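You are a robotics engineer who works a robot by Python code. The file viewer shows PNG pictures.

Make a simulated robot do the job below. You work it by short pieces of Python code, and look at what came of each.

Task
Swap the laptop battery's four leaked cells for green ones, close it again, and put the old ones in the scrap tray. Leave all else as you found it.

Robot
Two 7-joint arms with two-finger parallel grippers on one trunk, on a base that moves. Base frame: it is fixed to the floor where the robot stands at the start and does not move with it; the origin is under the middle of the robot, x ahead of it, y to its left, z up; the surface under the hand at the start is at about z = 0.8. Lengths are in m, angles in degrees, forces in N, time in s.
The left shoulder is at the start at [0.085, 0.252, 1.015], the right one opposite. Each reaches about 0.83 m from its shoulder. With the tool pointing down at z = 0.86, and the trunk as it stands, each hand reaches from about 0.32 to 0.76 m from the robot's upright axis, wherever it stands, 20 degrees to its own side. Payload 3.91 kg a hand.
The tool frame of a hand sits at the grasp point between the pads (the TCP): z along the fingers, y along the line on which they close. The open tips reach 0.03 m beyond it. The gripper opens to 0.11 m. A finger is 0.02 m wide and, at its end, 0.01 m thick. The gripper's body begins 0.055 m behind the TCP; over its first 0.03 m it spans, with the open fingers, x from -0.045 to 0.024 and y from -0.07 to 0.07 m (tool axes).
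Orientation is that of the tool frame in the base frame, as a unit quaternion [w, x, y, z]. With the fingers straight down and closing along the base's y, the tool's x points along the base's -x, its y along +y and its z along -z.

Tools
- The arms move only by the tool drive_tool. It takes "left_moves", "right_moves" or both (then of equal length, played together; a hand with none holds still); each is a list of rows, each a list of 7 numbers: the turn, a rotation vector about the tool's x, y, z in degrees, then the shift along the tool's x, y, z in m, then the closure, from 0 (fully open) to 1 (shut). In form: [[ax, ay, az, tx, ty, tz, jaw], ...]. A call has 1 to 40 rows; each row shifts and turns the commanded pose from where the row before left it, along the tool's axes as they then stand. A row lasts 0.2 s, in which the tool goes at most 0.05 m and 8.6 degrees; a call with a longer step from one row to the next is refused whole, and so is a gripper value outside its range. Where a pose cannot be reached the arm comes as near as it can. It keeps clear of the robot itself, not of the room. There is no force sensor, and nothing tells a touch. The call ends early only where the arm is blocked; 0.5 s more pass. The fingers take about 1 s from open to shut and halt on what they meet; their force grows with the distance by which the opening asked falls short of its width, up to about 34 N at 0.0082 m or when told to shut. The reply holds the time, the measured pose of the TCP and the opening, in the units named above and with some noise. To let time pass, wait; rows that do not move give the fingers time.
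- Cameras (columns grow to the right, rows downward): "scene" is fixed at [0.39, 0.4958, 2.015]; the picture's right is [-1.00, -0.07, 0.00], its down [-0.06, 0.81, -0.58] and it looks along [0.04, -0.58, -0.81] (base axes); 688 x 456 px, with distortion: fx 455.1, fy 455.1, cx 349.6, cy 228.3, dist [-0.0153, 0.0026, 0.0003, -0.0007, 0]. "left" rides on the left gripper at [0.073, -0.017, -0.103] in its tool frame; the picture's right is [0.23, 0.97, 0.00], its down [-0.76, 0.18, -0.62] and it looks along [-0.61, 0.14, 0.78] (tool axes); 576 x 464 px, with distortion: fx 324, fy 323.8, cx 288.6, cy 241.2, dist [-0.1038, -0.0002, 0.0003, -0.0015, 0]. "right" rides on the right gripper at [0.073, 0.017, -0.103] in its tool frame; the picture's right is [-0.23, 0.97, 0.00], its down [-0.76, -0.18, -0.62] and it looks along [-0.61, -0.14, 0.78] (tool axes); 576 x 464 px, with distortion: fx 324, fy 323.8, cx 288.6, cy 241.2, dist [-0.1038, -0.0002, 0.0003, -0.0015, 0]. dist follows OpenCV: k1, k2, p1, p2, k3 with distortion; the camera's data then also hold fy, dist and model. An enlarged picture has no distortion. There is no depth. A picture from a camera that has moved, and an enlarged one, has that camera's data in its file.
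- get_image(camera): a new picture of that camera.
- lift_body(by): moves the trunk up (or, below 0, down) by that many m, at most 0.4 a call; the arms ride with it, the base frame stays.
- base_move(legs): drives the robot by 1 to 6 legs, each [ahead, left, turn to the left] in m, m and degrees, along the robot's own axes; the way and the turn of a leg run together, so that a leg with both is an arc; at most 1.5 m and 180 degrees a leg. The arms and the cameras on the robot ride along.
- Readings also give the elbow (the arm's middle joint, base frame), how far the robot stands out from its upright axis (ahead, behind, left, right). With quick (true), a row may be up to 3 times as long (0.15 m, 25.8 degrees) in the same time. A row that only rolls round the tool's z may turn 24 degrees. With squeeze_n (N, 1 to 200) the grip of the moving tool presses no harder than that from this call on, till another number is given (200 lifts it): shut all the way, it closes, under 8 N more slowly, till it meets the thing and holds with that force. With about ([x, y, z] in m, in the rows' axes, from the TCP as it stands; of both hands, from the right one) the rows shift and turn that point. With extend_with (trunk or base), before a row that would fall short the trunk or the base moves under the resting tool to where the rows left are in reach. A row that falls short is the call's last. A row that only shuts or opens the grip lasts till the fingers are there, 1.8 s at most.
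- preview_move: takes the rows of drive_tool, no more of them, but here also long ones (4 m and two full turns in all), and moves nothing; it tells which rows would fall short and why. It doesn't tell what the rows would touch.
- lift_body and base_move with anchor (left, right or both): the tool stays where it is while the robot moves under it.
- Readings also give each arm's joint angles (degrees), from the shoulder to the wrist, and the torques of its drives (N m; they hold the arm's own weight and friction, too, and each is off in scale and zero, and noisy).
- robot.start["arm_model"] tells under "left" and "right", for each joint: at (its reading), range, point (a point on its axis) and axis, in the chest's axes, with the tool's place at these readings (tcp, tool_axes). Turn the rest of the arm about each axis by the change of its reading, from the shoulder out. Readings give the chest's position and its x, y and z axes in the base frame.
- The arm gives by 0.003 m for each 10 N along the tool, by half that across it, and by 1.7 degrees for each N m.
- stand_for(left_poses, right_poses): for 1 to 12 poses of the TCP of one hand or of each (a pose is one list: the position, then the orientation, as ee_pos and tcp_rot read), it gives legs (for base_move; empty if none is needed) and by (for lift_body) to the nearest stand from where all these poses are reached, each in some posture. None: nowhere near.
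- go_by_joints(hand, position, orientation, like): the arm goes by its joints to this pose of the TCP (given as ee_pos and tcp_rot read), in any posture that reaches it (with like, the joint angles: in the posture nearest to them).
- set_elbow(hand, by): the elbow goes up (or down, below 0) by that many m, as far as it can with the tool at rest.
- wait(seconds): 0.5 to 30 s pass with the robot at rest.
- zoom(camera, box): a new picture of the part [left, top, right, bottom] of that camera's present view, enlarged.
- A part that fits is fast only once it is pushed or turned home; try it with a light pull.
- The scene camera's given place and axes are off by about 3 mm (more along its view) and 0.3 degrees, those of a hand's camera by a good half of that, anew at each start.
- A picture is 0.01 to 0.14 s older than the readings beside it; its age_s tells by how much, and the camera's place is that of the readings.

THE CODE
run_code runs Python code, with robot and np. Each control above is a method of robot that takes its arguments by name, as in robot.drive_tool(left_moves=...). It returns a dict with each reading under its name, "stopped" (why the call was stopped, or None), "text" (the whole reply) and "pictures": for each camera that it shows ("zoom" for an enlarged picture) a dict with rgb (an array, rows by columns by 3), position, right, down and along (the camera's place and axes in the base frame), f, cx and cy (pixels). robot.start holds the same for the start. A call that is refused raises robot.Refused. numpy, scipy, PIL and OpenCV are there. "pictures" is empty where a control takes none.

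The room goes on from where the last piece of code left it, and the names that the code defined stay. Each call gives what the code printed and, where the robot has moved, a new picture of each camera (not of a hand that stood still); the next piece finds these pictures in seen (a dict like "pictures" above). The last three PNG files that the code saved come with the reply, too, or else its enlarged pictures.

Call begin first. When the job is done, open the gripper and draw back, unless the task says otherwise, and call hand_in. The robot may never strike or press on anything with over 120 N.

Request:
begin()

```text
The code runs in /workdir/runs/start0.
time: 0.0
left_ee_pos: [0.4794, 0.2463, 1.0585]
left_tcp_rot: [0.001, 0.0, 1.0, 0.0]
left_finger_gap: 0.11
left_joint angles: [144.6, 45.7, -75.3, 100.0, -69.7, 115.2, -119.3]
left_joint torques: [22.89, -1.41, 9.09, -1.64, -0.05, -0.01, 0.09]
left_elbow: [0.3187, 0.4724, 1.1075]
right_ee_pos: [0.5228, -0.2257, 0.9854]
right_tcp_rot: [0.001, 0.0, 1.0, 0.0]
right_finger_gap: 0.1099
right_joint angles: [128.0, 40.5, -66.2, 97.8, 96.2, -115.2, 59.1]
right_joint torques: [16.13, 1.02, 8.44, -1.01, 0.29, -0.1, 0.13]
right_elbow: [0.3567, -0.4468, 1.0442]
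trunk travel left (down, up): [-0.275, 0.239]
robot x, y, heading: [-0.0002, -0.0009, 0.1]
stands out: [0.573, 0.319, 0.544, 0.525]
chest position: [0.0683, -0.0008, 1.027]
chest axes: [[0.82, 0.0, -0.5723], [0.0, 1.0, 0.0], [0.5723, 0.0, 0.82]]
at 0 s; pictures: scene, right, left
```

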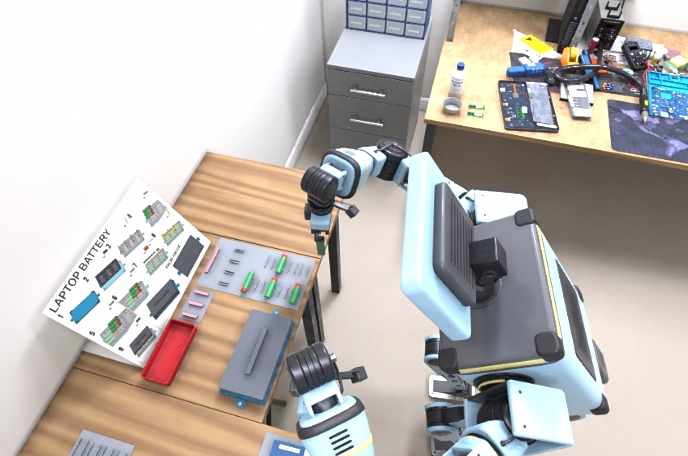

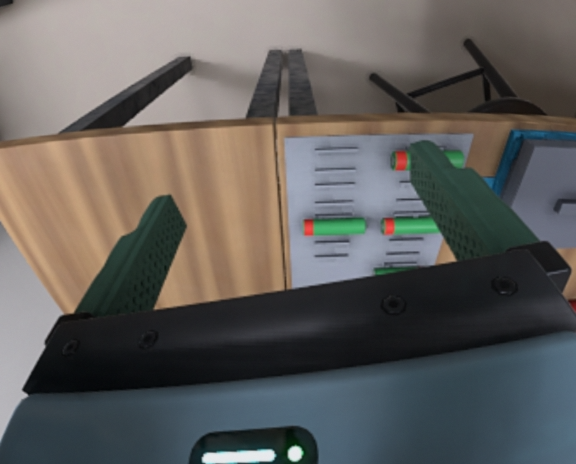

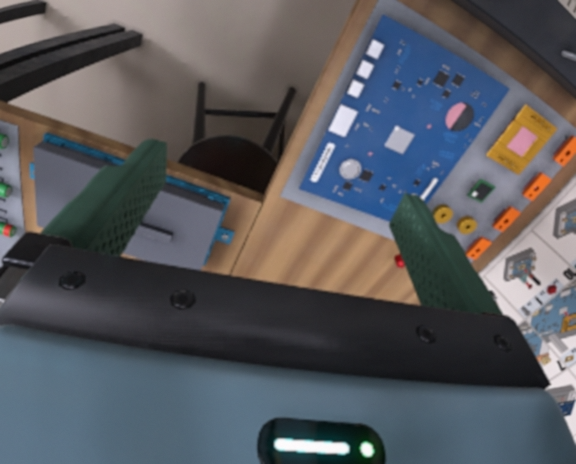

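```python
from PIL import Image
import cv2
def save(p,name):
    Image.fromarray(p['rgb']).save(name)
r=robot.zoom(camera='scene',box=[35,170,215,370]); save(r['pictures']['zoom'],'a.png'); print(r['text'])
r=robot.zoom(camera='scene',box=[170,220,330,330]); save(r['pictures']['zoom'],'b.png')
r=robot.zoom(camera='scene',box=[130,290,320,430]); save(r['pictures']['zoom'],'c.png')
print({k:v for k,v in r['pictures']['zoom'].items() if k!='rgb'})
print(robot.start.keys())
print(robot.start['arm_model'])
```

```text
2.25 times; it has an f, cx and cy of its own
{'position': array([0.39  , 0.4958, 2.015 ]), 'right': array([-0.9976, -0.0694,  0.    ]), 'down': array([-0.0563,  0.8094, -0.5846]), 'along': array([ 0.0405, -0.5832, -0.8113]), 'f': 1459.9, 'cx': 745.2, 'cy': -198.1, 'age_s': 0.073}
dict_keys(['stopped', 'text', 'time', 'left_ee_pos', 'left_tcp_rot', 'left_finger_gap', 'left_joint angles', 'left_joint torques', 'left_elbow', 'right_ee_pos', 'right_tcp_rot', 'right_finger_gap', 'right_joint angles', 'right_joint torques', 'right_elbow', 'trunk travel left (down, up)', 'robot x, y, heading', 'stands out', 'chest position', 'chest axes', 'pictures', 'arm_model'])
{'left': {'at': [144.63, 45.73, -75.26, 99.97, -69.73, 115.16, -119.31], 'range': [[-66.0, 170.0], [-23.0, 147.0], [-147.0, 147.0], [2.0, 144.0], [-164.0, 164.0], [-115.0, 115.0], [-172.0, 172.0]], 'point': [[0.02, 0.182, 0.0], [0.02, 0.252, 0.0], [0.0603, 0.3235, 0.0568], [0.1603, 0.4701, 0.2108], [0.1851, 0.4102, 0.2905], [0.2103, 0.2454, 0.4164], [0.2418, 0.2454, 0.3713]], 'axis': [[0.0, -1.0, 0.0], [-0.8154, 0.0, 0.5789], [-0.4041, -0.7161, -0.5692], [0.894, -0.1776, -0.4113], [-0.1206, 0.7888, -0.6026], [0.7146, 0.4904, 0.4989], [-0.5724, -0.0001, 0.82]], 'slides': [False, False, False, False, False, False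, False], 'tcp': [0.319, 0.2454, 0.2606], 'tool_axes': [[-0.82, -0.001, -0.5724], [-0.0009, 1.0, -0.0005], [0.5724, 0.0001, -0.82]]}, 'right': {'at': [127.98, 40.54, -66.19, 97.81, 96.22, -115.16, 59.13], 'range': [[-66.0, 170.0], [-23.0, 147.0], [-147.0, 147.0], [2.0, 144.0], [-164.0, 164.0], [-115.0, 115.0], [-172.0, 172.0]], 'point': [[0.02, -0.182, 0.0], [0.02, -0.252, 0.0], [0.0798, -0.3169, 0.0467], [0.226, -0.4475, 0.1761], [0.2581, -0.3875, 0.2532], [0.2867, -0.2252, 0.3815], [0.3182, -0.2252, 0.3365]], 'axis': [[0.0, -1.0, 0.0], [0.6153, 0.0, -0.7883], [0.599, -0.65, 0.4676], [-0.7698, -0.3069, 0.5597], [0.1368, 0.7771, 0.6143], [0.7032, -0.5129, 0.4923], [0.5733, -0.0005, -0.8193]], 'slides': [False, False, False, False, False, False, False], 'tcp': [0.3956, -0.2253, 0.2259], 'tool_axes': [[-0.8193, -0.0001, -0.5733], [0.0002, 1.0, -0.0004], [0.5733, -0.0005, -0.8193]]}}
at 0 s; pictures: a.png, b.png, c.png
```

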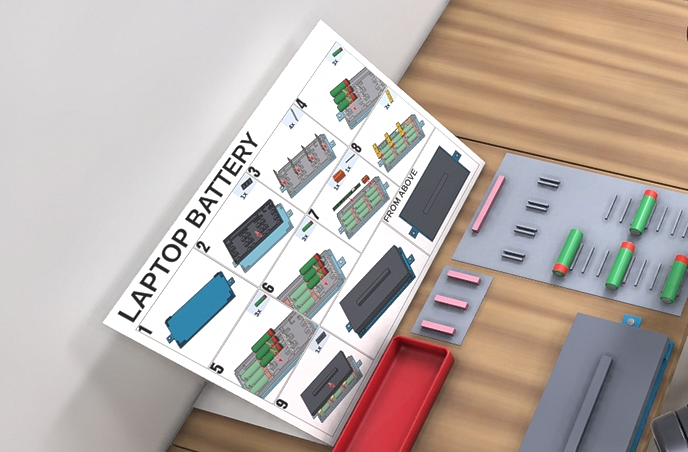

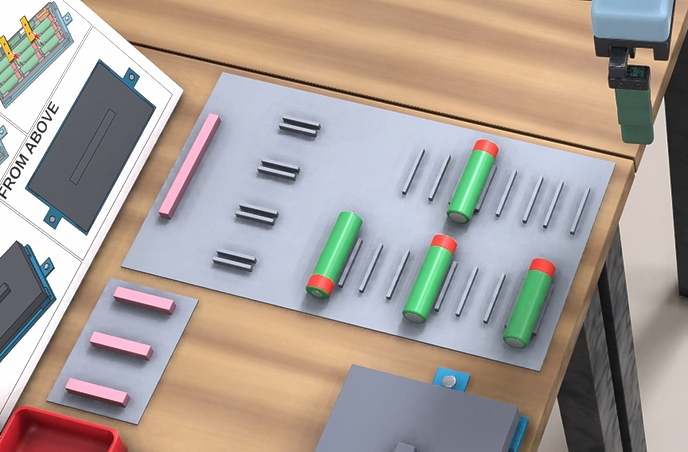

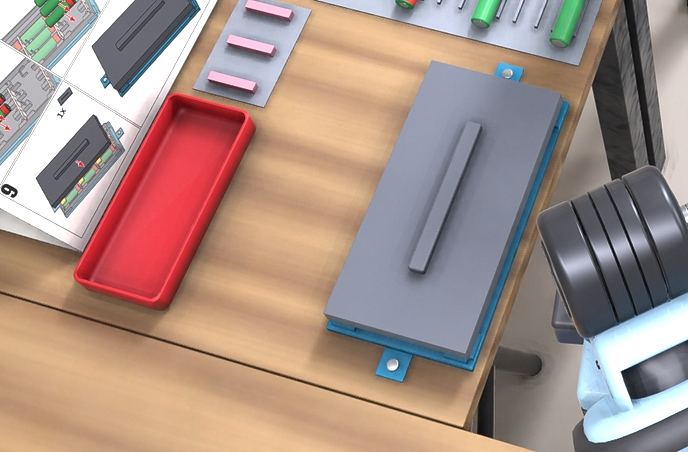

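```python
def zz(cam,box,name,rot=0,scale=1.5):
    r=robot.zoom(camera=cam,box=box); p=r['pictures']['zoom']
    im=Image.fromarray(p['rgb'])
    if rot: im=im.rotate(rot,expand=True,resample=Image.BICUBIC)
    if scale!=1: im=im.resize((int(im.width*scale),int(im.height*scale)),Image.BICUBIC)
    im.save(name); return p
zz('scene',[110,180,215,270],'a.png',rot=-55)
zz('scene',[85,225,200,315],'b.png',rot=-55)
zz('scene',[60,275,175,365],'c.png',rot=-55)
```

```text
at 0 s; pictures: a.png, b.png, c.png
```

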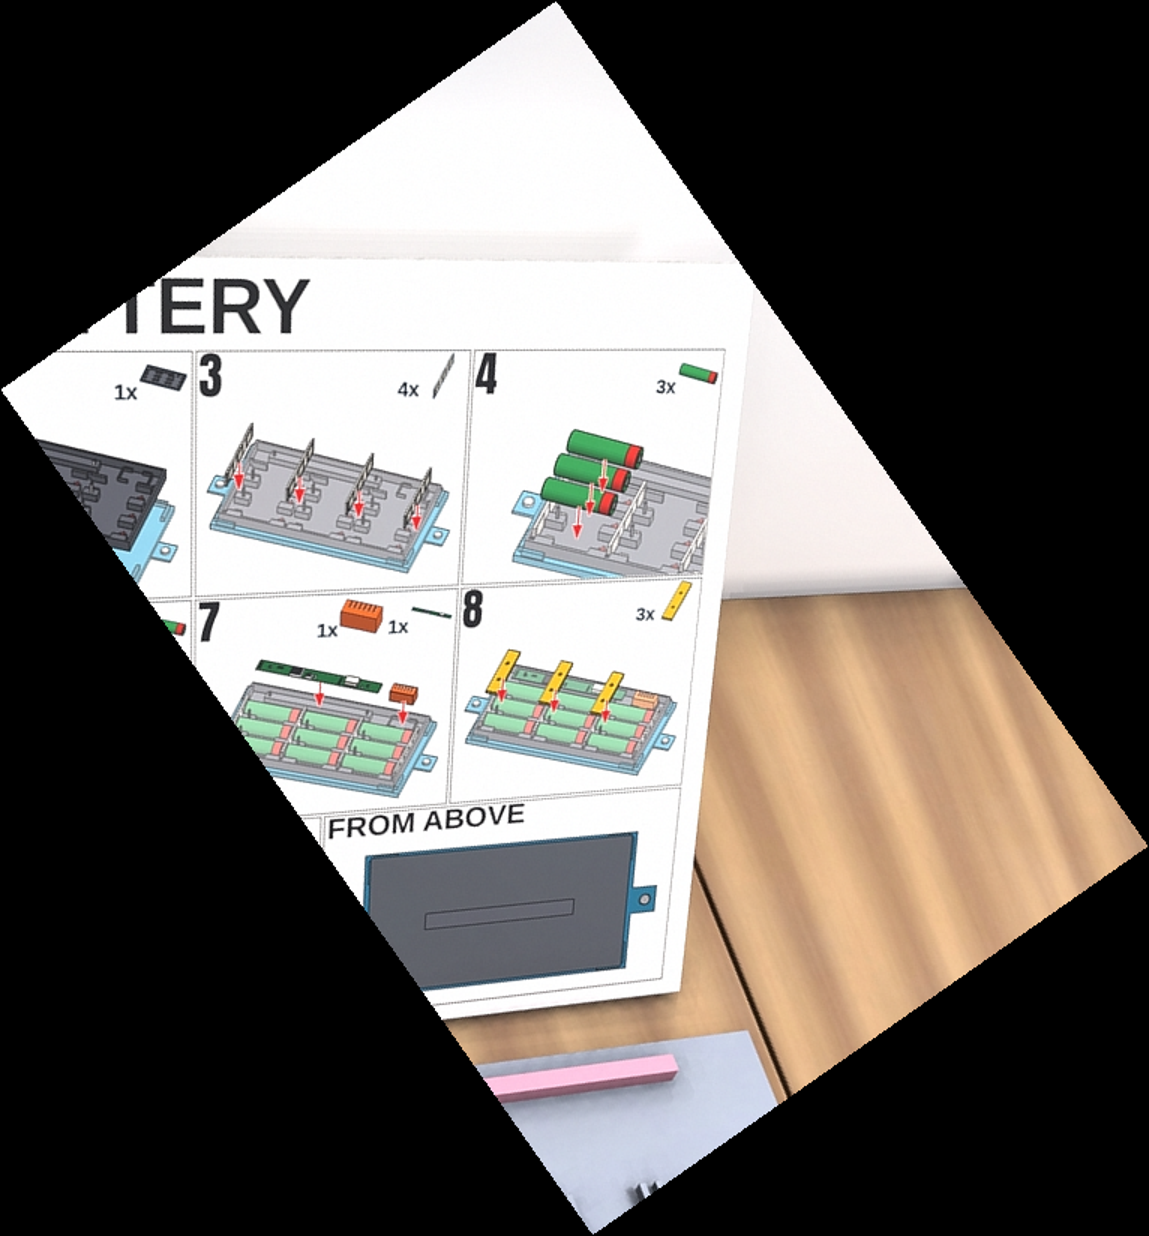

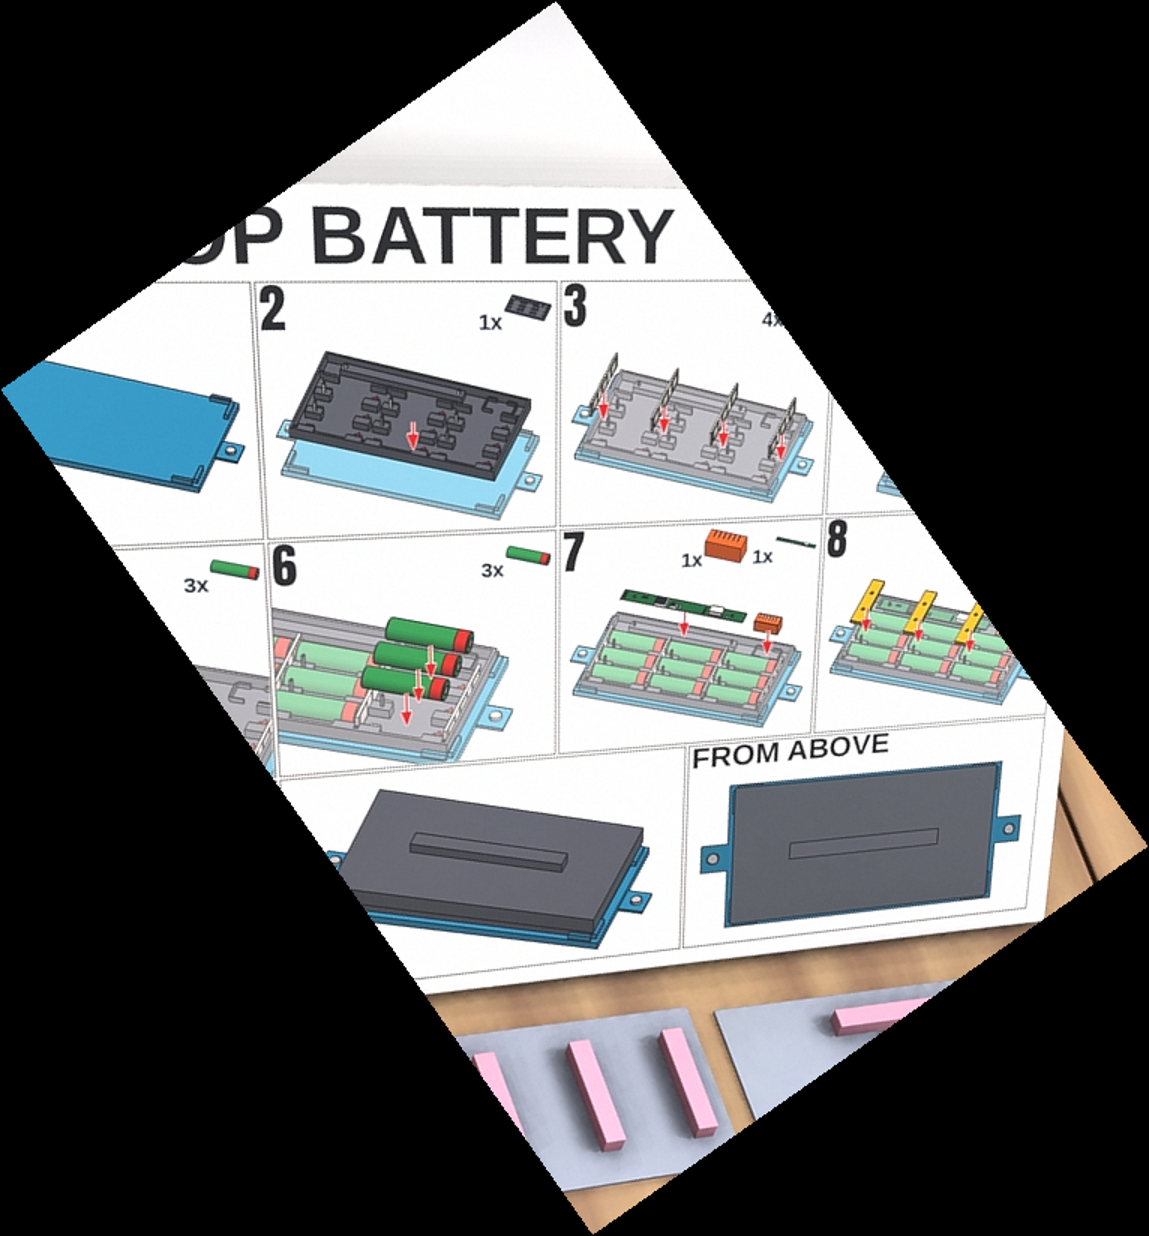

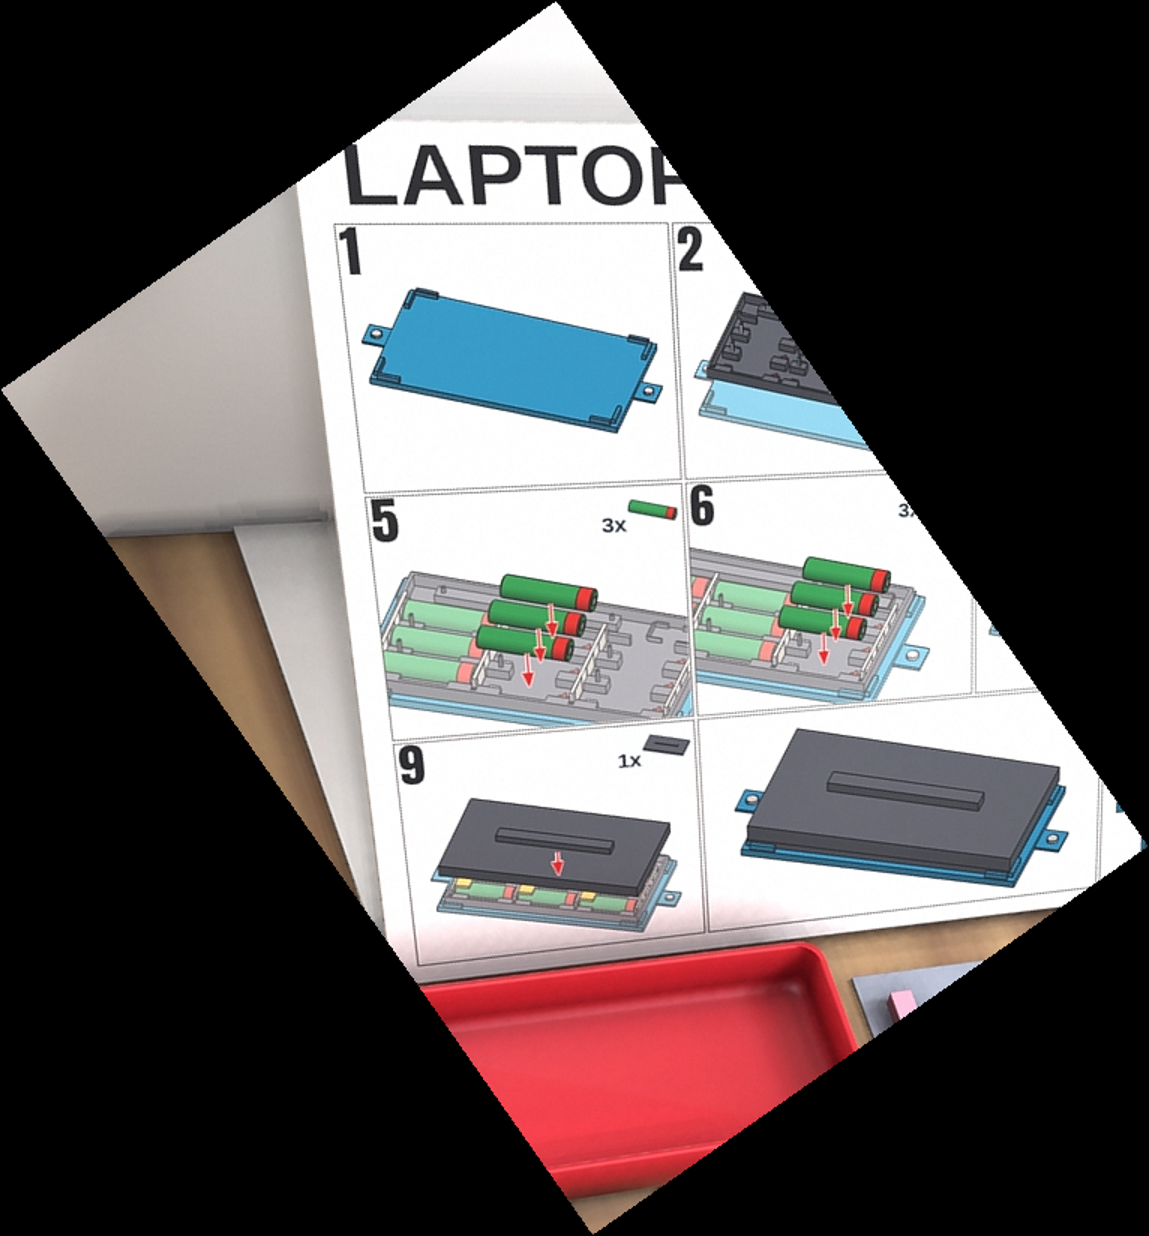

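```python
from scipy.spatial.transform import Rotation as Rot
import time
np.set_printoptions(precision=4,suppress=True,linewidth=150)
DIST={'scene':np.array([-0.0153,0.0026,0.0003,-0.0007,0]),'left':np.array([-0.1038,-0.0002,0.0003,-0.0015,0]),'right':np.array([-0.1038,-0.0002,0.0003,-0.0015,0])}
def camK(p):
    return np.array([[p['f'],0,p['cx']],[0,p.get('fy',p['f']),p['cy']],[0,0,1.]])
def camR(p): return np.array([p['right'],p['down'],p['along']]).T
def camD(p):
    return np.array(p['dist'],float) if 'dist' in p else np.zeros(5)
def ray(p,u,v):
    x=cv2.undistortPoints(np.array([[[u,v]]],float),camK(p),camD(p))[0,0]
    d=camR(p)@np.array([x[0],x[1],1.]); return np.array(p['position']),d/np.linalg.norm(d)
def onz(p,u,v,z):
    o,d=ray(p,u,v); return o+d*(z-o[2])/d[2]
def proj(p,P):
    P=np.atleast_2d(np.array(P,float)); c=(P-np.array(p['position']))@camR(p)
    uv,_=cv2.projectPoints(c,np.zeros(3),np.zeros(3),camK(p),camD(p)); return uv[:,0,:]
def tri(obs):
    A=np.zeros((3,3));b=np.zeros(3)
    rs=[ray(*o) for o in obs]
    for o,d in rs:
        M=np.eye(3)-np.outer(d,d);A+=M;b+=M@o
    X=np.linalg.solve(A,b)
    return X,[float(np.linalg.norm(np.cross(X-o,d))) for o,d in rs]
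S=robot.start['pictures']
for k in S: print(k,{a:b for a,b in S[k].items() if a!='rgb'})
sc=S['scene']
for n,(u,v) in dict(lid_a=(250,308),lid_b=(293,319),lid_c=(263,403),lid_d=(220,388),screw1=(276,313),screw2=(240,404),tray1=(172,320),tray2=(198,326),tray3=(168,386),tray4=(142,377),g1=(247,283),g2=(271,287),g3=(296,292),g4=(282,264),tabc=(322,259),tabd=(266,423),tabe=(209,153)).items():
    print(n,onz(sc,u,v,0.8),onz(sc,u,v,0.83))
print(tri([(sc,283,256),(S['right'],308,227)]))
print(tri([(sc,273,278),(S['right'],389,226)]))
print(tri([(sc,240,404),(S['left'],225,237)]))
```

```text
scene {'position': array([0.39  , 0.4958, 2.015 ]), 'right': array([-0.9976, -0.0694,  0.    ]), 'down': array([-0.0563,  0.8094, -0.5846]), 'along': array([ 0.0405, -0.5832, -0.8113]), 'f': 455.1, 'cx': 349.6, 'cy': 228.3, 'fy': 455.1, 'dist': array([-0.0153,  0.0026,  0.0003, -0.0007,  0.    ]), 'model': 'radial', 'age_s': 0.073}
right {'position': array([ 0.45  , -0.2078,  1.0889]), 'right': array([0.2277, 0.9738, 0.0009]), 'down': array([ 0.7605, -0.1784,  0.6243]), 'along': array([ 0.6081, -0.1414, -0.7811]), 'f': 324.0, 'cx': 288.6, 'cy': 241.2, 'fy': 323.8, 'dist': array([-0.1038, -0.0002,  0.0003, -0.0015,  0.    ]), 'model': 'radial', 'age_s': 0.064}
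left {'position': array([0.4064, 0.2277, 1.1617]), 'right': array([-0.2268,  0.9739, -0.0009]), 'down': array([0.7619, 0.178 , 0.6226]), 'along': array([ 0.6067,  0.1405, -0.7824]), 'f': 324.0, 'cx': 288.6, 'cy': 241.2, 'fy': 323.8, 'dist': array([-0.1038, -0.0002,  0.0003, -0.0015,  0.    ]), 'model': 'radial', 'age_s': 0.091}
lid_a [ 0.7212 -0.0709  0.8   ] [ 0.713  -0.0569  0.83  ]
lid_b [ 0.5908 -0.0452  0.8   ] [ 0.5859 -0.0319  0.83  ]
lid_c [0.635  0.1926 0.8   ] [0.629 0.2   0.83 ]
lid_d [0.7548 0.1628 0.8   ] [0.7458 0.171  0.83  ]
screw1 [ 0.6427 -0.0604  0.8   ] [ 0.6365 -0.0467  0.83  ]
screw2 [0.6938 0.1992 0.8   ] [0.6863 0.2066 0.83  ]
tray1 [ 0.938  -0.0176  0.8   ] [ 0.9245 -0.0049  0.83  ]
tray2 [ 0.8583 -0.0048  0.8   ] [0.8468 0.0076 0.83  ]
tray3 [0.8932 0.1675 0.8   ] [0.8807 0.1756 0.83  ]
tray4 [0.9698 0.1493 0.8   ] [0.9555 0.1578 0.83  ]
g1 [ 0.7466 -0.1523  0.8   ] [ 0.7378 -0.1362  0.83  ]
g2 [ 0.6717 -0.1438  0.8   ] [ 0.6647 -0.128   0.83  ]
g3 [ 0.5942 -0.1323  0.8   ] [ 0.5892 -0.1168  0.83  ]
g4 [ 0.6512 -0.2263  0.8   ] [ 0.6448 -0.2084  0.83  ]
tabc [ 0.5288 -0.2531  0.8   ] [ 0.5254 -0.2346  0.83  ]
tabd [0.6187 0.2404 0.8   ] [0.6131 0.2467 0.83  ]
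tabe [ 0.9996 -0.6877  0.8   ] [ 0.9845 -0.6585  0.83  ]
(array([ 0.6437, -0.2346,  0.8281]), [0.003958194965674751, 0.003958194965674808])
(array([ 0.6601, -0.1547,  0.8303]), [0.004491585674661917, 0.004491585674661931])
(array([0.6904, 0.2032, 0.8124]), [0.0009083679474651343, 0.0009083679474650482])
at 0 s; pictures: none, as the robot has not moved
```

```python
zz('scene',[250,240,520,456],'a.png')
zz('left',[0,0,576,300],'b.png')
zz('right',[0,0,576,300],'c.png')
for uv in [(428,378),(428,400),(428,440),(426,340),(336,292),(320,342),(312,346),(283,403)]:
    print(uv,onz(sc,*uv,0.0))
for uv in [(202,84),(293,89),(138,38),(125,27)]: print('L',uv,onz(S['left'],*uv,0))
for uv in [(190,58),(275,50),(296,50),(372,75),(467,40)]: print('R',uv,onz(S['right'],*uv,0))
```

```text
(428, 378) [ 0.0882 -0.1633  0.    ]
(428, 400) [ 0.091  -0.0684  0.    ]
(428, 440) [0.0956 0.0917 0.    ]
(426, 340) [ 0.0923 -0.3397  0.    ]
(336, 292) [ 0.5308 -0.5596  0.    ]
(320, 342) [ 0.5822 -0.2962  0.    ]
(312, 346) [ 0.6168 -0.2745  0.    ]
(283, 403) [ 0.7109 -0.0132  0.    ]
L (202, 84) [ 0.7103 -0.0034  0.    ]
L (293, 89) [0.66   0.3014 0.    ]
L (138, 38) [ 0.6037 -0.2231  0.    ]
L (125, 27) [ 0.5768 -0.2665  0.    ]
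R (190, 58) [ 0.5296 -0.5345  0.    ]
R (275, 50) [ 0.572  -0.2766  0.    ]
R (296, 50) [ 0.5863 -0.2152  0.    ]
R (372, 75) [0.7073 0.0023 0.    ]
R (467, 40) [0.6551 0.3067 0.    ]
at 0 s; pictures: a.png, b.png, c.png
```

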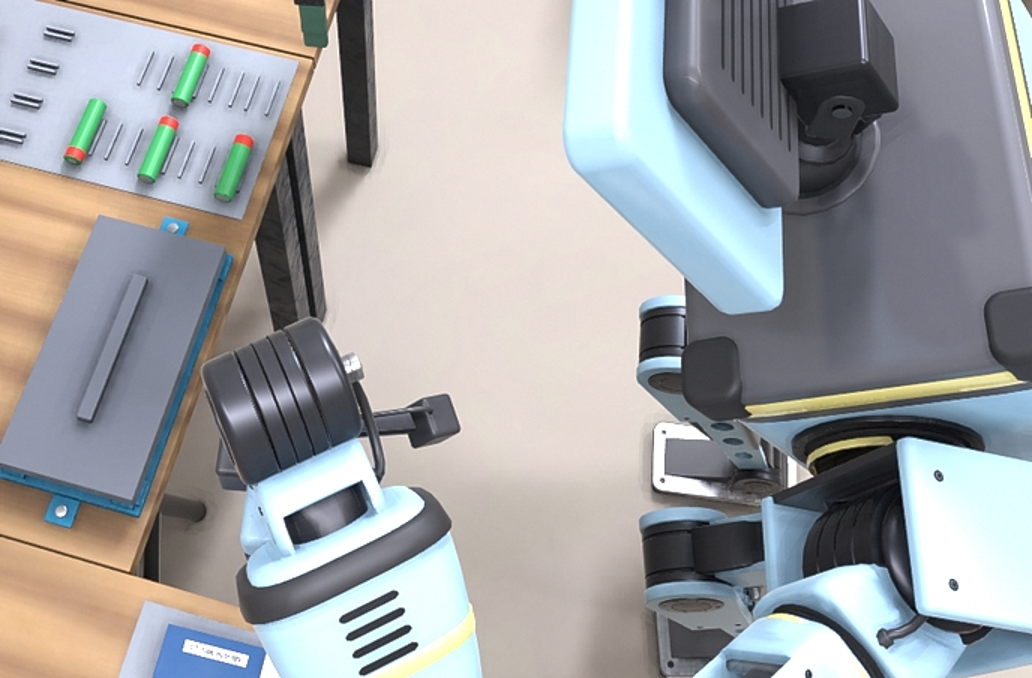

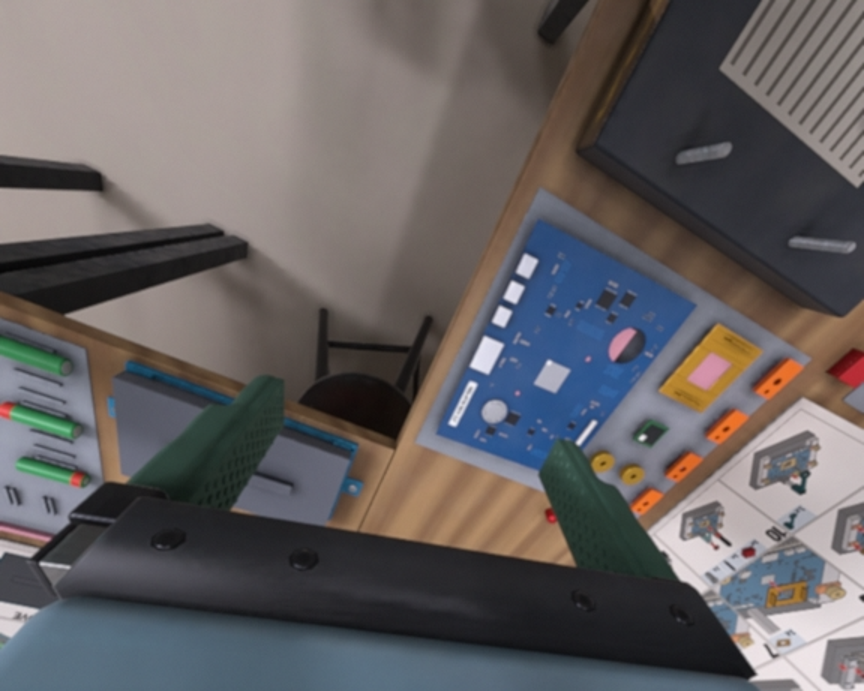

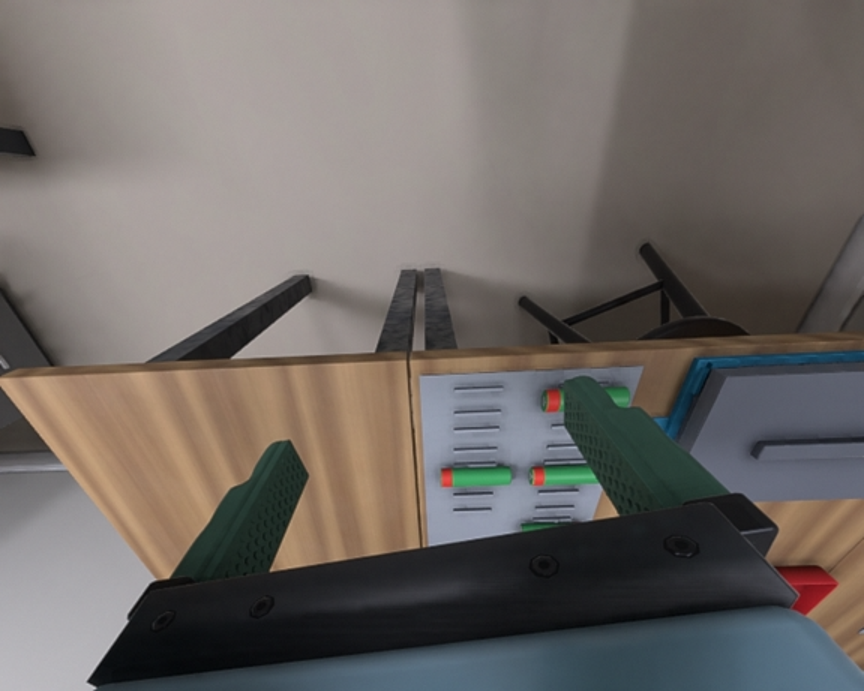

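```python
for uv in [(535,266),(432,352),(388,100),(560,208),(360,126),(278,294),(263,296),(575,400)]: print('L',uv,onz(S['left'],*uv,0.8))
r=robot.base_move(legs=[[0,0,-11],[0.2,-0.01,0]])
print(r['text'])
```

```text
L (535, 266) [0.6452 0.6999 0.8   ]
L (432, 352) [0.904  0.6471 0.8   ]
L (388, 100) [0.4714 0.3534 0.8   ]
L (560, 208) [0.5379 0.6604 0.8   ]
L (360, 126) [0.5065 0.3335 0.8   ]
L (278, 294) [0.799  0.3009 0.8   ]
L (263, 296) [0.8095 0.2777 0.8   ]
L (575, 400) [1.0964 1.3003 0.8   ]
time: 2.7
left_ee_pos: [0.7094, 0.1004, 1.0571]
left_tcp_rot: [0.001, 0.097, 0.995, 0.0]
left_finger_gap: 0.11
left_joint angles: [144.6, 45.7, -75.3, 100.0, -69.7, 115.2, -119.3]
left_joint torques: [22.8, -1.15, 9.34, -2.11, -0.05, -0.03, 0.01]
left_elbow: [0.5972, 0.3512, 1.1075]
right_ee_pos: [0.6613, -0.3694, 0.9855]
right_tcp_rot: [0.0, 0.097, 0.995, -0.001]
right_finger_gap: 0.1099
right_joint angles: [128.0, 40.5, -66.2, 97.8, 96.2, -115.2, 59.1]
right_joint torques: [16.16, 1.5, 8.68, -1.17, 0.32, -0.13, 0.12]
right_elbow: [0.4529, -0.5536, 1.0423]
trunk travel left (down, up): [-0.275, 0.239]
robot x, y, heading: [0.1888, -0.0503, -11.5]
stands out: [0.573, 0.319, 0.544, 0.525]
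chest position: [0.2602, -0.061, 1.0269]
chest axes: [[0.8044, -0.1582, -0.5726], [0.193, 0.9812, 0.0], [0.5619, -0.1106, 0.8198]]
at 3 s; pictures: scene, right, left
```

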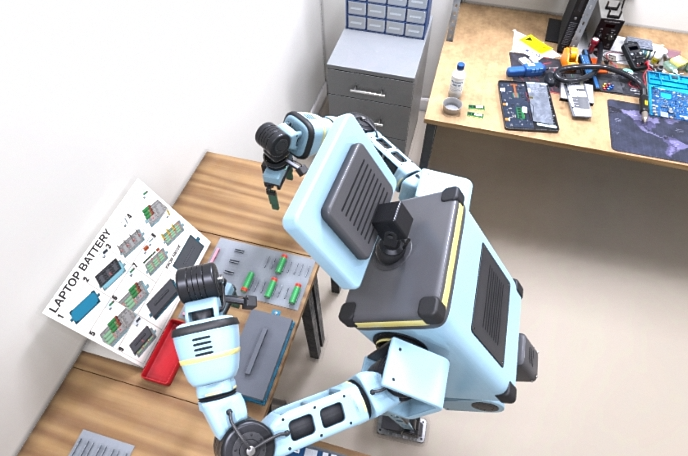

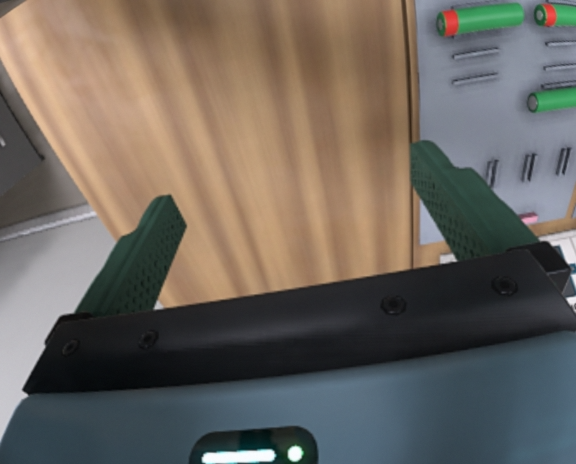

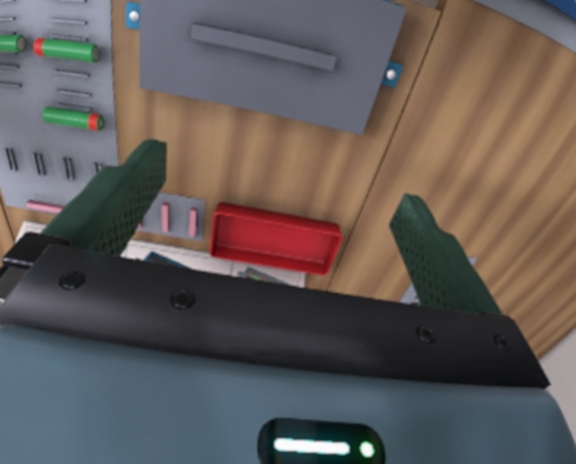

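```python
TH=np.radians(-11.0)
RT=Rot.from_euler('z',TH).as_matrix()   # table -> base
def B(p): return RT@np.array(p,float)
def T(p): return RT.T@np.array(p,float)
def q2R(q): return Rot.from_quat([q[1],q[2],q[3],q[0]]).as_matrix()
def R2q(R):
    q=Rot.from_matrix(R).as_quat(); return [q[3],q[0],q[1],q[2]]
D0=np.diag([-1.,1,-1])
def Rd(yaw=0,pitch=0,roll=0):
    # table frame yaw; pitch about tool y, roll about tool x
    return RT@Rot.from_euler('z',yaw,degrees=True).as_matrix()@D0@Rot.from_euler('y',pitch,degrees=True).as_matrix()@Rot.from_euler('x',roll,degrees=True).as_matrix()
last=r
CMD={}; JAW={'left':0.,'right':0.}
def meas(h,rr=None):
    rr=rr or last
    return np.array(rr[h+'_ee_pos']),q2R(rr[h+'_tcp_rot'])
def sync(h): CMD[h]=meas(h)
sync('left');sync('right')
def mkrows(p0,R0,p1,R1,jaw,step=0.03,astep=7,nmin=1):
    rv=Rot.from_matrix(R0.T@R1).as_rotvec()
    n=max(nmin,int(np.ceil(np.linalg.norm(p1-p0)/step)),int(np.ceil(np.degrees(np.linalg.norm(rv))/astep)))
    rows=[];R=R0.copy()
    dR=Rot.from_rotvec(rv/n).as_matrix()
    for i in range(n):
        t=R.T@((p1-p0)/n)
        rows.append([*np.degrees(rv/n),*t,jaw]); R=R@dR
    return [[float(x) for x in row] for row in rows]
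def status(h):
    p,R=meas(h); pc,Rc=CMD[h]
    e=np.degrees(RT.T@Rot.from_matrix(R@Rc.T).as_rotvec())
    print(h,'t=%.1f'%last['time'],'T',T(p),'err mm',np.round(T(p-pc)*1000,1),'rot err',np.round(e,2),'gap',last[h+'_finger_gap'],'stopped',last['stopped'])
def go(h,pT=None,R=None,jaw=None,step=0.03,astep=7,quiet=False,hold=0,**kw):
    global last
    p0,R0=CMD[h]
    p1=p0 if pT is None else B(pT); R1=R0 if R is None else R
    if jaw is not None: JAW[h]=jaw
    rows=mkrows(p0,R0,p1,R1,JAW[h],step,astep)+[[0,0,0,0,0,0,JAW[h]]]*hold
    for i in range(0,len(rows),40):
        last=robot.drive_tool(**{h+'_moves':rows[i:i+40]},**kw)
        if last['stopped']: break
    CMD[h]=(p1,R1)
    if last['stopped']:
        print('STOPPED',last['text']); status(h); sync(h); raise RuntimeError('stopped')
    if not quiet: status(h)
    return last
def pv(h,pT,R):
    p0,R0=CMD[h]
    rows=mkrows(p0,R0,B(pT),R,JAW[h],0.05,8.5)
    print(robot.preview_move(**{h+'_moves':rows})['text'])
def cur(h): return T(CMD[h][0])
def gapjaw(g): return float(1-g/0.11)
def pic(c):
    global last
    rr=robot.get_image(camera=c); return rr['pictures'][c]
L1=seen['left']
print(T(tri([(L1,392,74),(sc,240,404)])[0]),tri([(L1,392,74),(sc,240,404)])[1])
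print(T(tri([(L1,133,16),(sc,276,313)])[0]),tri([(L1,133,16),(sc,276,313)])[1])
print(cur('left'),cur('right'))
pv('left',[0.65,0.2,1.0],Rd(0))
pv('left',[0.65,0.2,1.0],Rd(90))
rr=robot.get_image(camera='left'); print(rr.keys(), rr['text'])
```

```text
[0.6415 0.3307 0.8114] [0.0018306268411797052, 0.0018306268411796417]
[0.6507 0.0547 0.771 ] [0.003014783673991189, 0.003014783673991218]
[0.6772 0.2339 1.0571] [ 0.7196 -0.2364  0.9855]
every row is in reach
every row is in reach
dict_keys(['stopped', 'text', 'taken', 'pictures']) taken
at 3 s; pictures: scene
```

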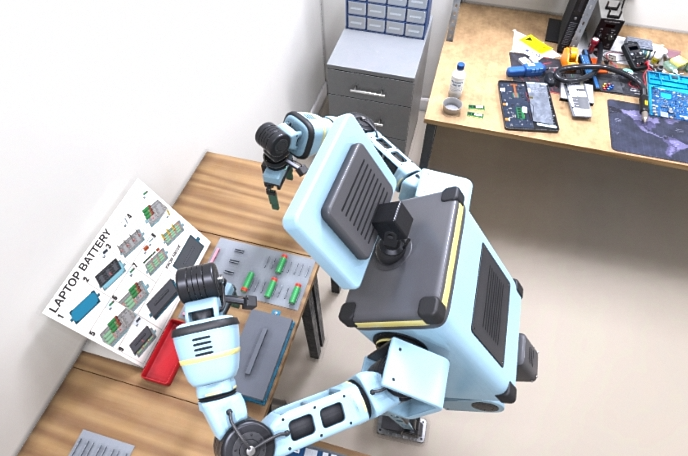

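```python
V={}
def snap(h,name):
    p=pic(h); p=dict(p); p['tcp']=meas(h); V[name]=p; return p
go('left',[0.60,0.2,1.0],Rd(0)); save(snap('left','a0'),'a.png')
go('left',[0.65,0.15,1.0],Rd(90)); save(snap('left','a1'),'b.png'); print(last['left_joint angles'])
go('left',[0.65,0.07,0.96],Rd(90)); save(snap('left','a2'),'c.png')
```

```text
left t=3.9 T [0.6021 0.1975 1.0002] err mm [ 2.1 -2.5  0.2] rot err [ 0.02 -0.23 -0.02] gap 0.11 stopped None
left t=6.9 T [0.6517 0.1493 1.0009] err mm [ 1.7 -0.7  0.9] rot err [0.06 0.25 0.13] gap 0.11 stopped None
[154.7, 39.2, -95.6, 109.6, -63.5, 95.1, -19.3]
left t=8.0 T [0.6523 0.0696 0.9604] err mm [ 2.3 -0.4  0.4] rot err [ 0.06  0.25 -0.03] gap 0.11 stopped None
at 8 s; pictures: scene, left, a.png, b.png, c.png
```

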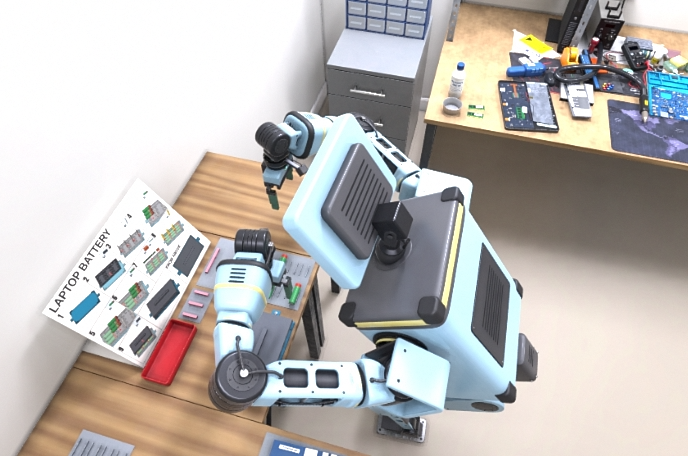

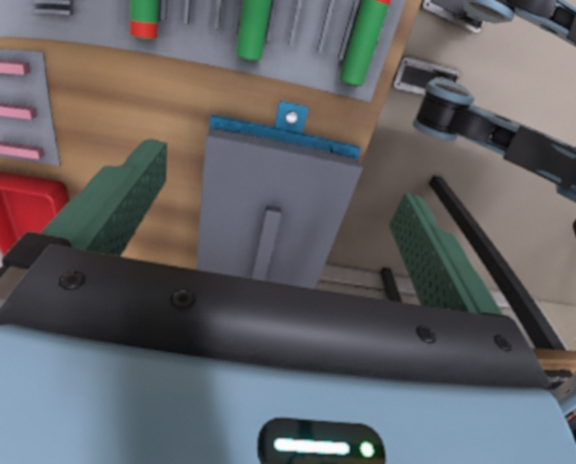

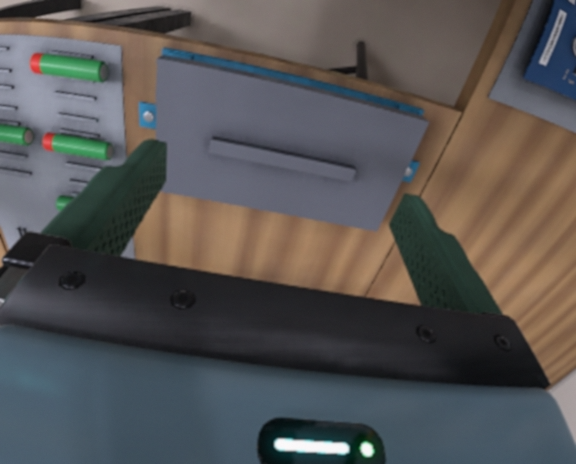

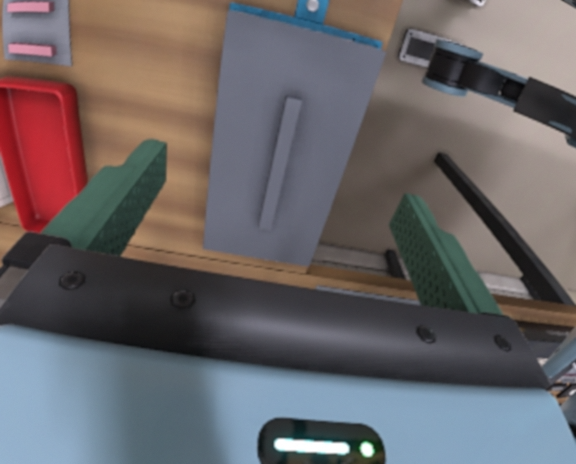

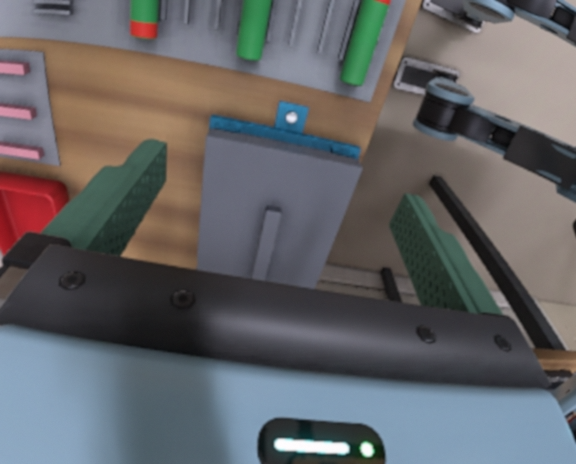

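```python
for i in range(8):
    last=robot.wait(seconds=0.5); p=pic('left')
    print(T(last['left_ee_pos']),last['left_tcp_rot'],last['robot x, y, heading'],T(p['position']),RT.T@p['along'],last['chest position'])
print(last['left_joint torques'])
```

```text
[0.6522 0.0698 0.9606] [-0.002, -0.636, 0.772, 0.002] [0.1892, -0.0504, -11.5] [ 0.6689 -0.0028  1.0626] [-0.1452  0.6082 -0.7804] [0.2596, -0.0613, 1.0262]
[0.6521 0.0699 0.9607] [-0.002, -0.636, 0.772, 0.002] [0.1892, -0.0504, -11.5] [ 0.669  -0.0028  1.0626] [-0.1452  0.6084 -0.7803] [0.2596, -0.0613, 1.0262]
[0.6522 0.0699 0.9607] [-0.002, -0.636, 0.772, 0.002] [0.1892, -0.0504, -11.5] [ 0.669  -0.0028  1.0626] [-0.1453  0.6083 -0.7803] [0.2596, -0.0613, 1.0262]
[0.6522 0.0699 0.9606] [-0.002, -0.636, 0.772, 0.002] [0.1892, -0.0504, -11.5] [ 0.669  -0.0028  1.0626] [-0.1453  0.6083 -0.7802] [0.2596, -0.0613, 1.0262]
[0.6521 0.0699 0.9606] [-0.002, -0.636, 0.772, 0.002] [0.1892, -0.0504, -11.5] [ 0.669  -0.0028  1.0626] [-0.1453  0.6083 -0.7802] [0.2596, -0.0613, 1.0262]
[0.6521 0.0699 0.9606] [-0.002, -0.636, 0.772, 0.002] [0.1892, -0.0504, -11.5] [ 0.669  -0.0029  1.0626] [-0.1452  0.6084 -0.7802] [0.2596, -0.0613, 1.0262]
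[0.6521 0.0699 0.9606] [-0.002, -0.636, 0.772, 0.002] [0.1892, -0.0504, -11.5] [ 0.669  -0.0028  1.0626] [-0.1452  0.6084 -0.7802] [0.2596, -0.0613, 1.0262]
[0.6522 0.0699 0.9606] [-0.002, -0.636, 0.772, 0.002] [0.1892, -0.0504, -11.5] [ 0.669  -0.0028  1.0626] [-0.1452  0.6084 -0.7802] [0.2596, -0.0613, 1.0262]
[23.52, 0.48, 9.96, -2.78, -0.08, -0.05, -0.01]
at 12 s; pictures: scene
```

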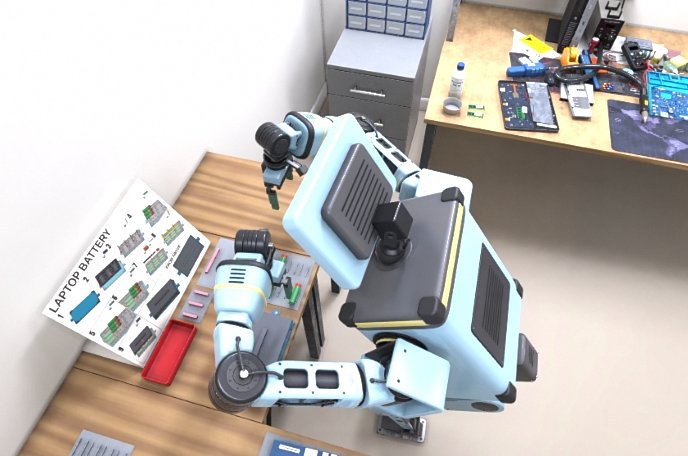

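```python
def ortho(p,z,u0,u1,v0,v1,s=4000,grid=0.01,lab=True):
    # picture as the robot sees the table: up = +u, left = +v
    W=int(round((v1-v0)*s));H=int(round((u1-u0)*s))
    vv,uu=np.meshgrid(v1-(np.arange(W)+.5)/s,u1-(np.arange(H)+.5)/s)
    P=np.stack([uu,vv,np.full_like(uu,z)],-1).reshape(-1,3)@RT.T
    c=(P-np.array(p['position']))@camR(p)
    x=c[:,0]/c[:,2];y=c[:,1]/c[:,2];k=camD(p);r2=x*x+y*y
    f=1+k[0]*r2+k[1]*r2*r2
    xd=x*f+2*k[2]*x*y+k[3]*(r2+2*x*x);yd=y*f+k[2]*(r2+2*y*y)+2*k[3]*x*y
    K=camK(p);mx=(K[0,0]*xd+K[0,2]);my=(K[1,1]*yd+K[1,2])
    bad=(c[:,2]<=0)|(r2>2.5);mx[bad]=-10
    im=cv2.remap(p['rgb'],mx.reshape(H,W).astype(np.float32),my.reshape(H,W).astype(np.float32),cv2.INTER_CUBIC)
    if grid:
        im=im.copy();ov=im.copy()
        for u in np.arange(np.ceil(u0/grid)*grid,u1,grid):
            yy=int(round((u1-u)*s-.5));cv2.line(ov,(0,yy),(W,yy),(255,255,0),1)
            if lab:cv2.putText(im,'%.0f'%(u*1000),(2,yy-2),0,0.4,(255,255,255),1)
        for v in np.arange(np.ceil(v0/grid)*grid,v1,grid):
            xx=int(round((v1-v)*s-.5));cv2.line(ov,(xx,0),(xx,H),(255,255,0),1)
            if lab:cv2.putText(im,'%.0f'%(v*1000),(xx+2,12),0,0.4,(255,255,255),1)
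        im=cv2.addWeighted(im,0.75,ov,0.25,0)
    return im
def sv(im,n): Image.fromarray(im).save(n)
def triT(obs):
    X,e=tri(obs);return T(X),np.round(np.array(e)*1000,1)
print('screw',triT([(V['a0'],148,117),(V['a1'],313,4.5),(V['a2'],291.5,118),(L1,133,16)]))
print('lid c1',triT([(V['a0'],160,58),(V['a1'],228,11),(V['a2'],207,137)]))
print('lid c2',triT([(V['a0'],160,58),(V['a1'],385,49),(V['a2'],362,167)]))
print('h1',triT([(V['a0'],209,143),(V['a1'],301,100),(V['a2'],281,212)]))
sv(ortho(V['a0'],0.84,0.56,0.74,0.04,0.35,3300,0.02),'a.png')
sv(ortho(V['a1'],0.84,0.56,0.74,0.04,0.35,3300,0.02),'b.png')
sv(ortho(L1,0.84,0.56,0.74,0.04,0.35,3300,0.02),'c.png')
```

```text
screw (array([0.647 , 0.0743, 0.8079]), array([1.3, 1.8, 0.5, 1.5]))
lid c1 (array([0.6697, 0.0911, 0.819 ]), array([78.8, 40.1, 38.8]))
lid c2 (array([0.5876, 0.0915, 0.8304]), array([0.5, 1.7, 1.3]))
h1 (array([0.6424, 0.139 , 0.8457]), array([0.4, 1.4, 1.4]))
at 12 s; pictures: a.png, b.png, c.png
```

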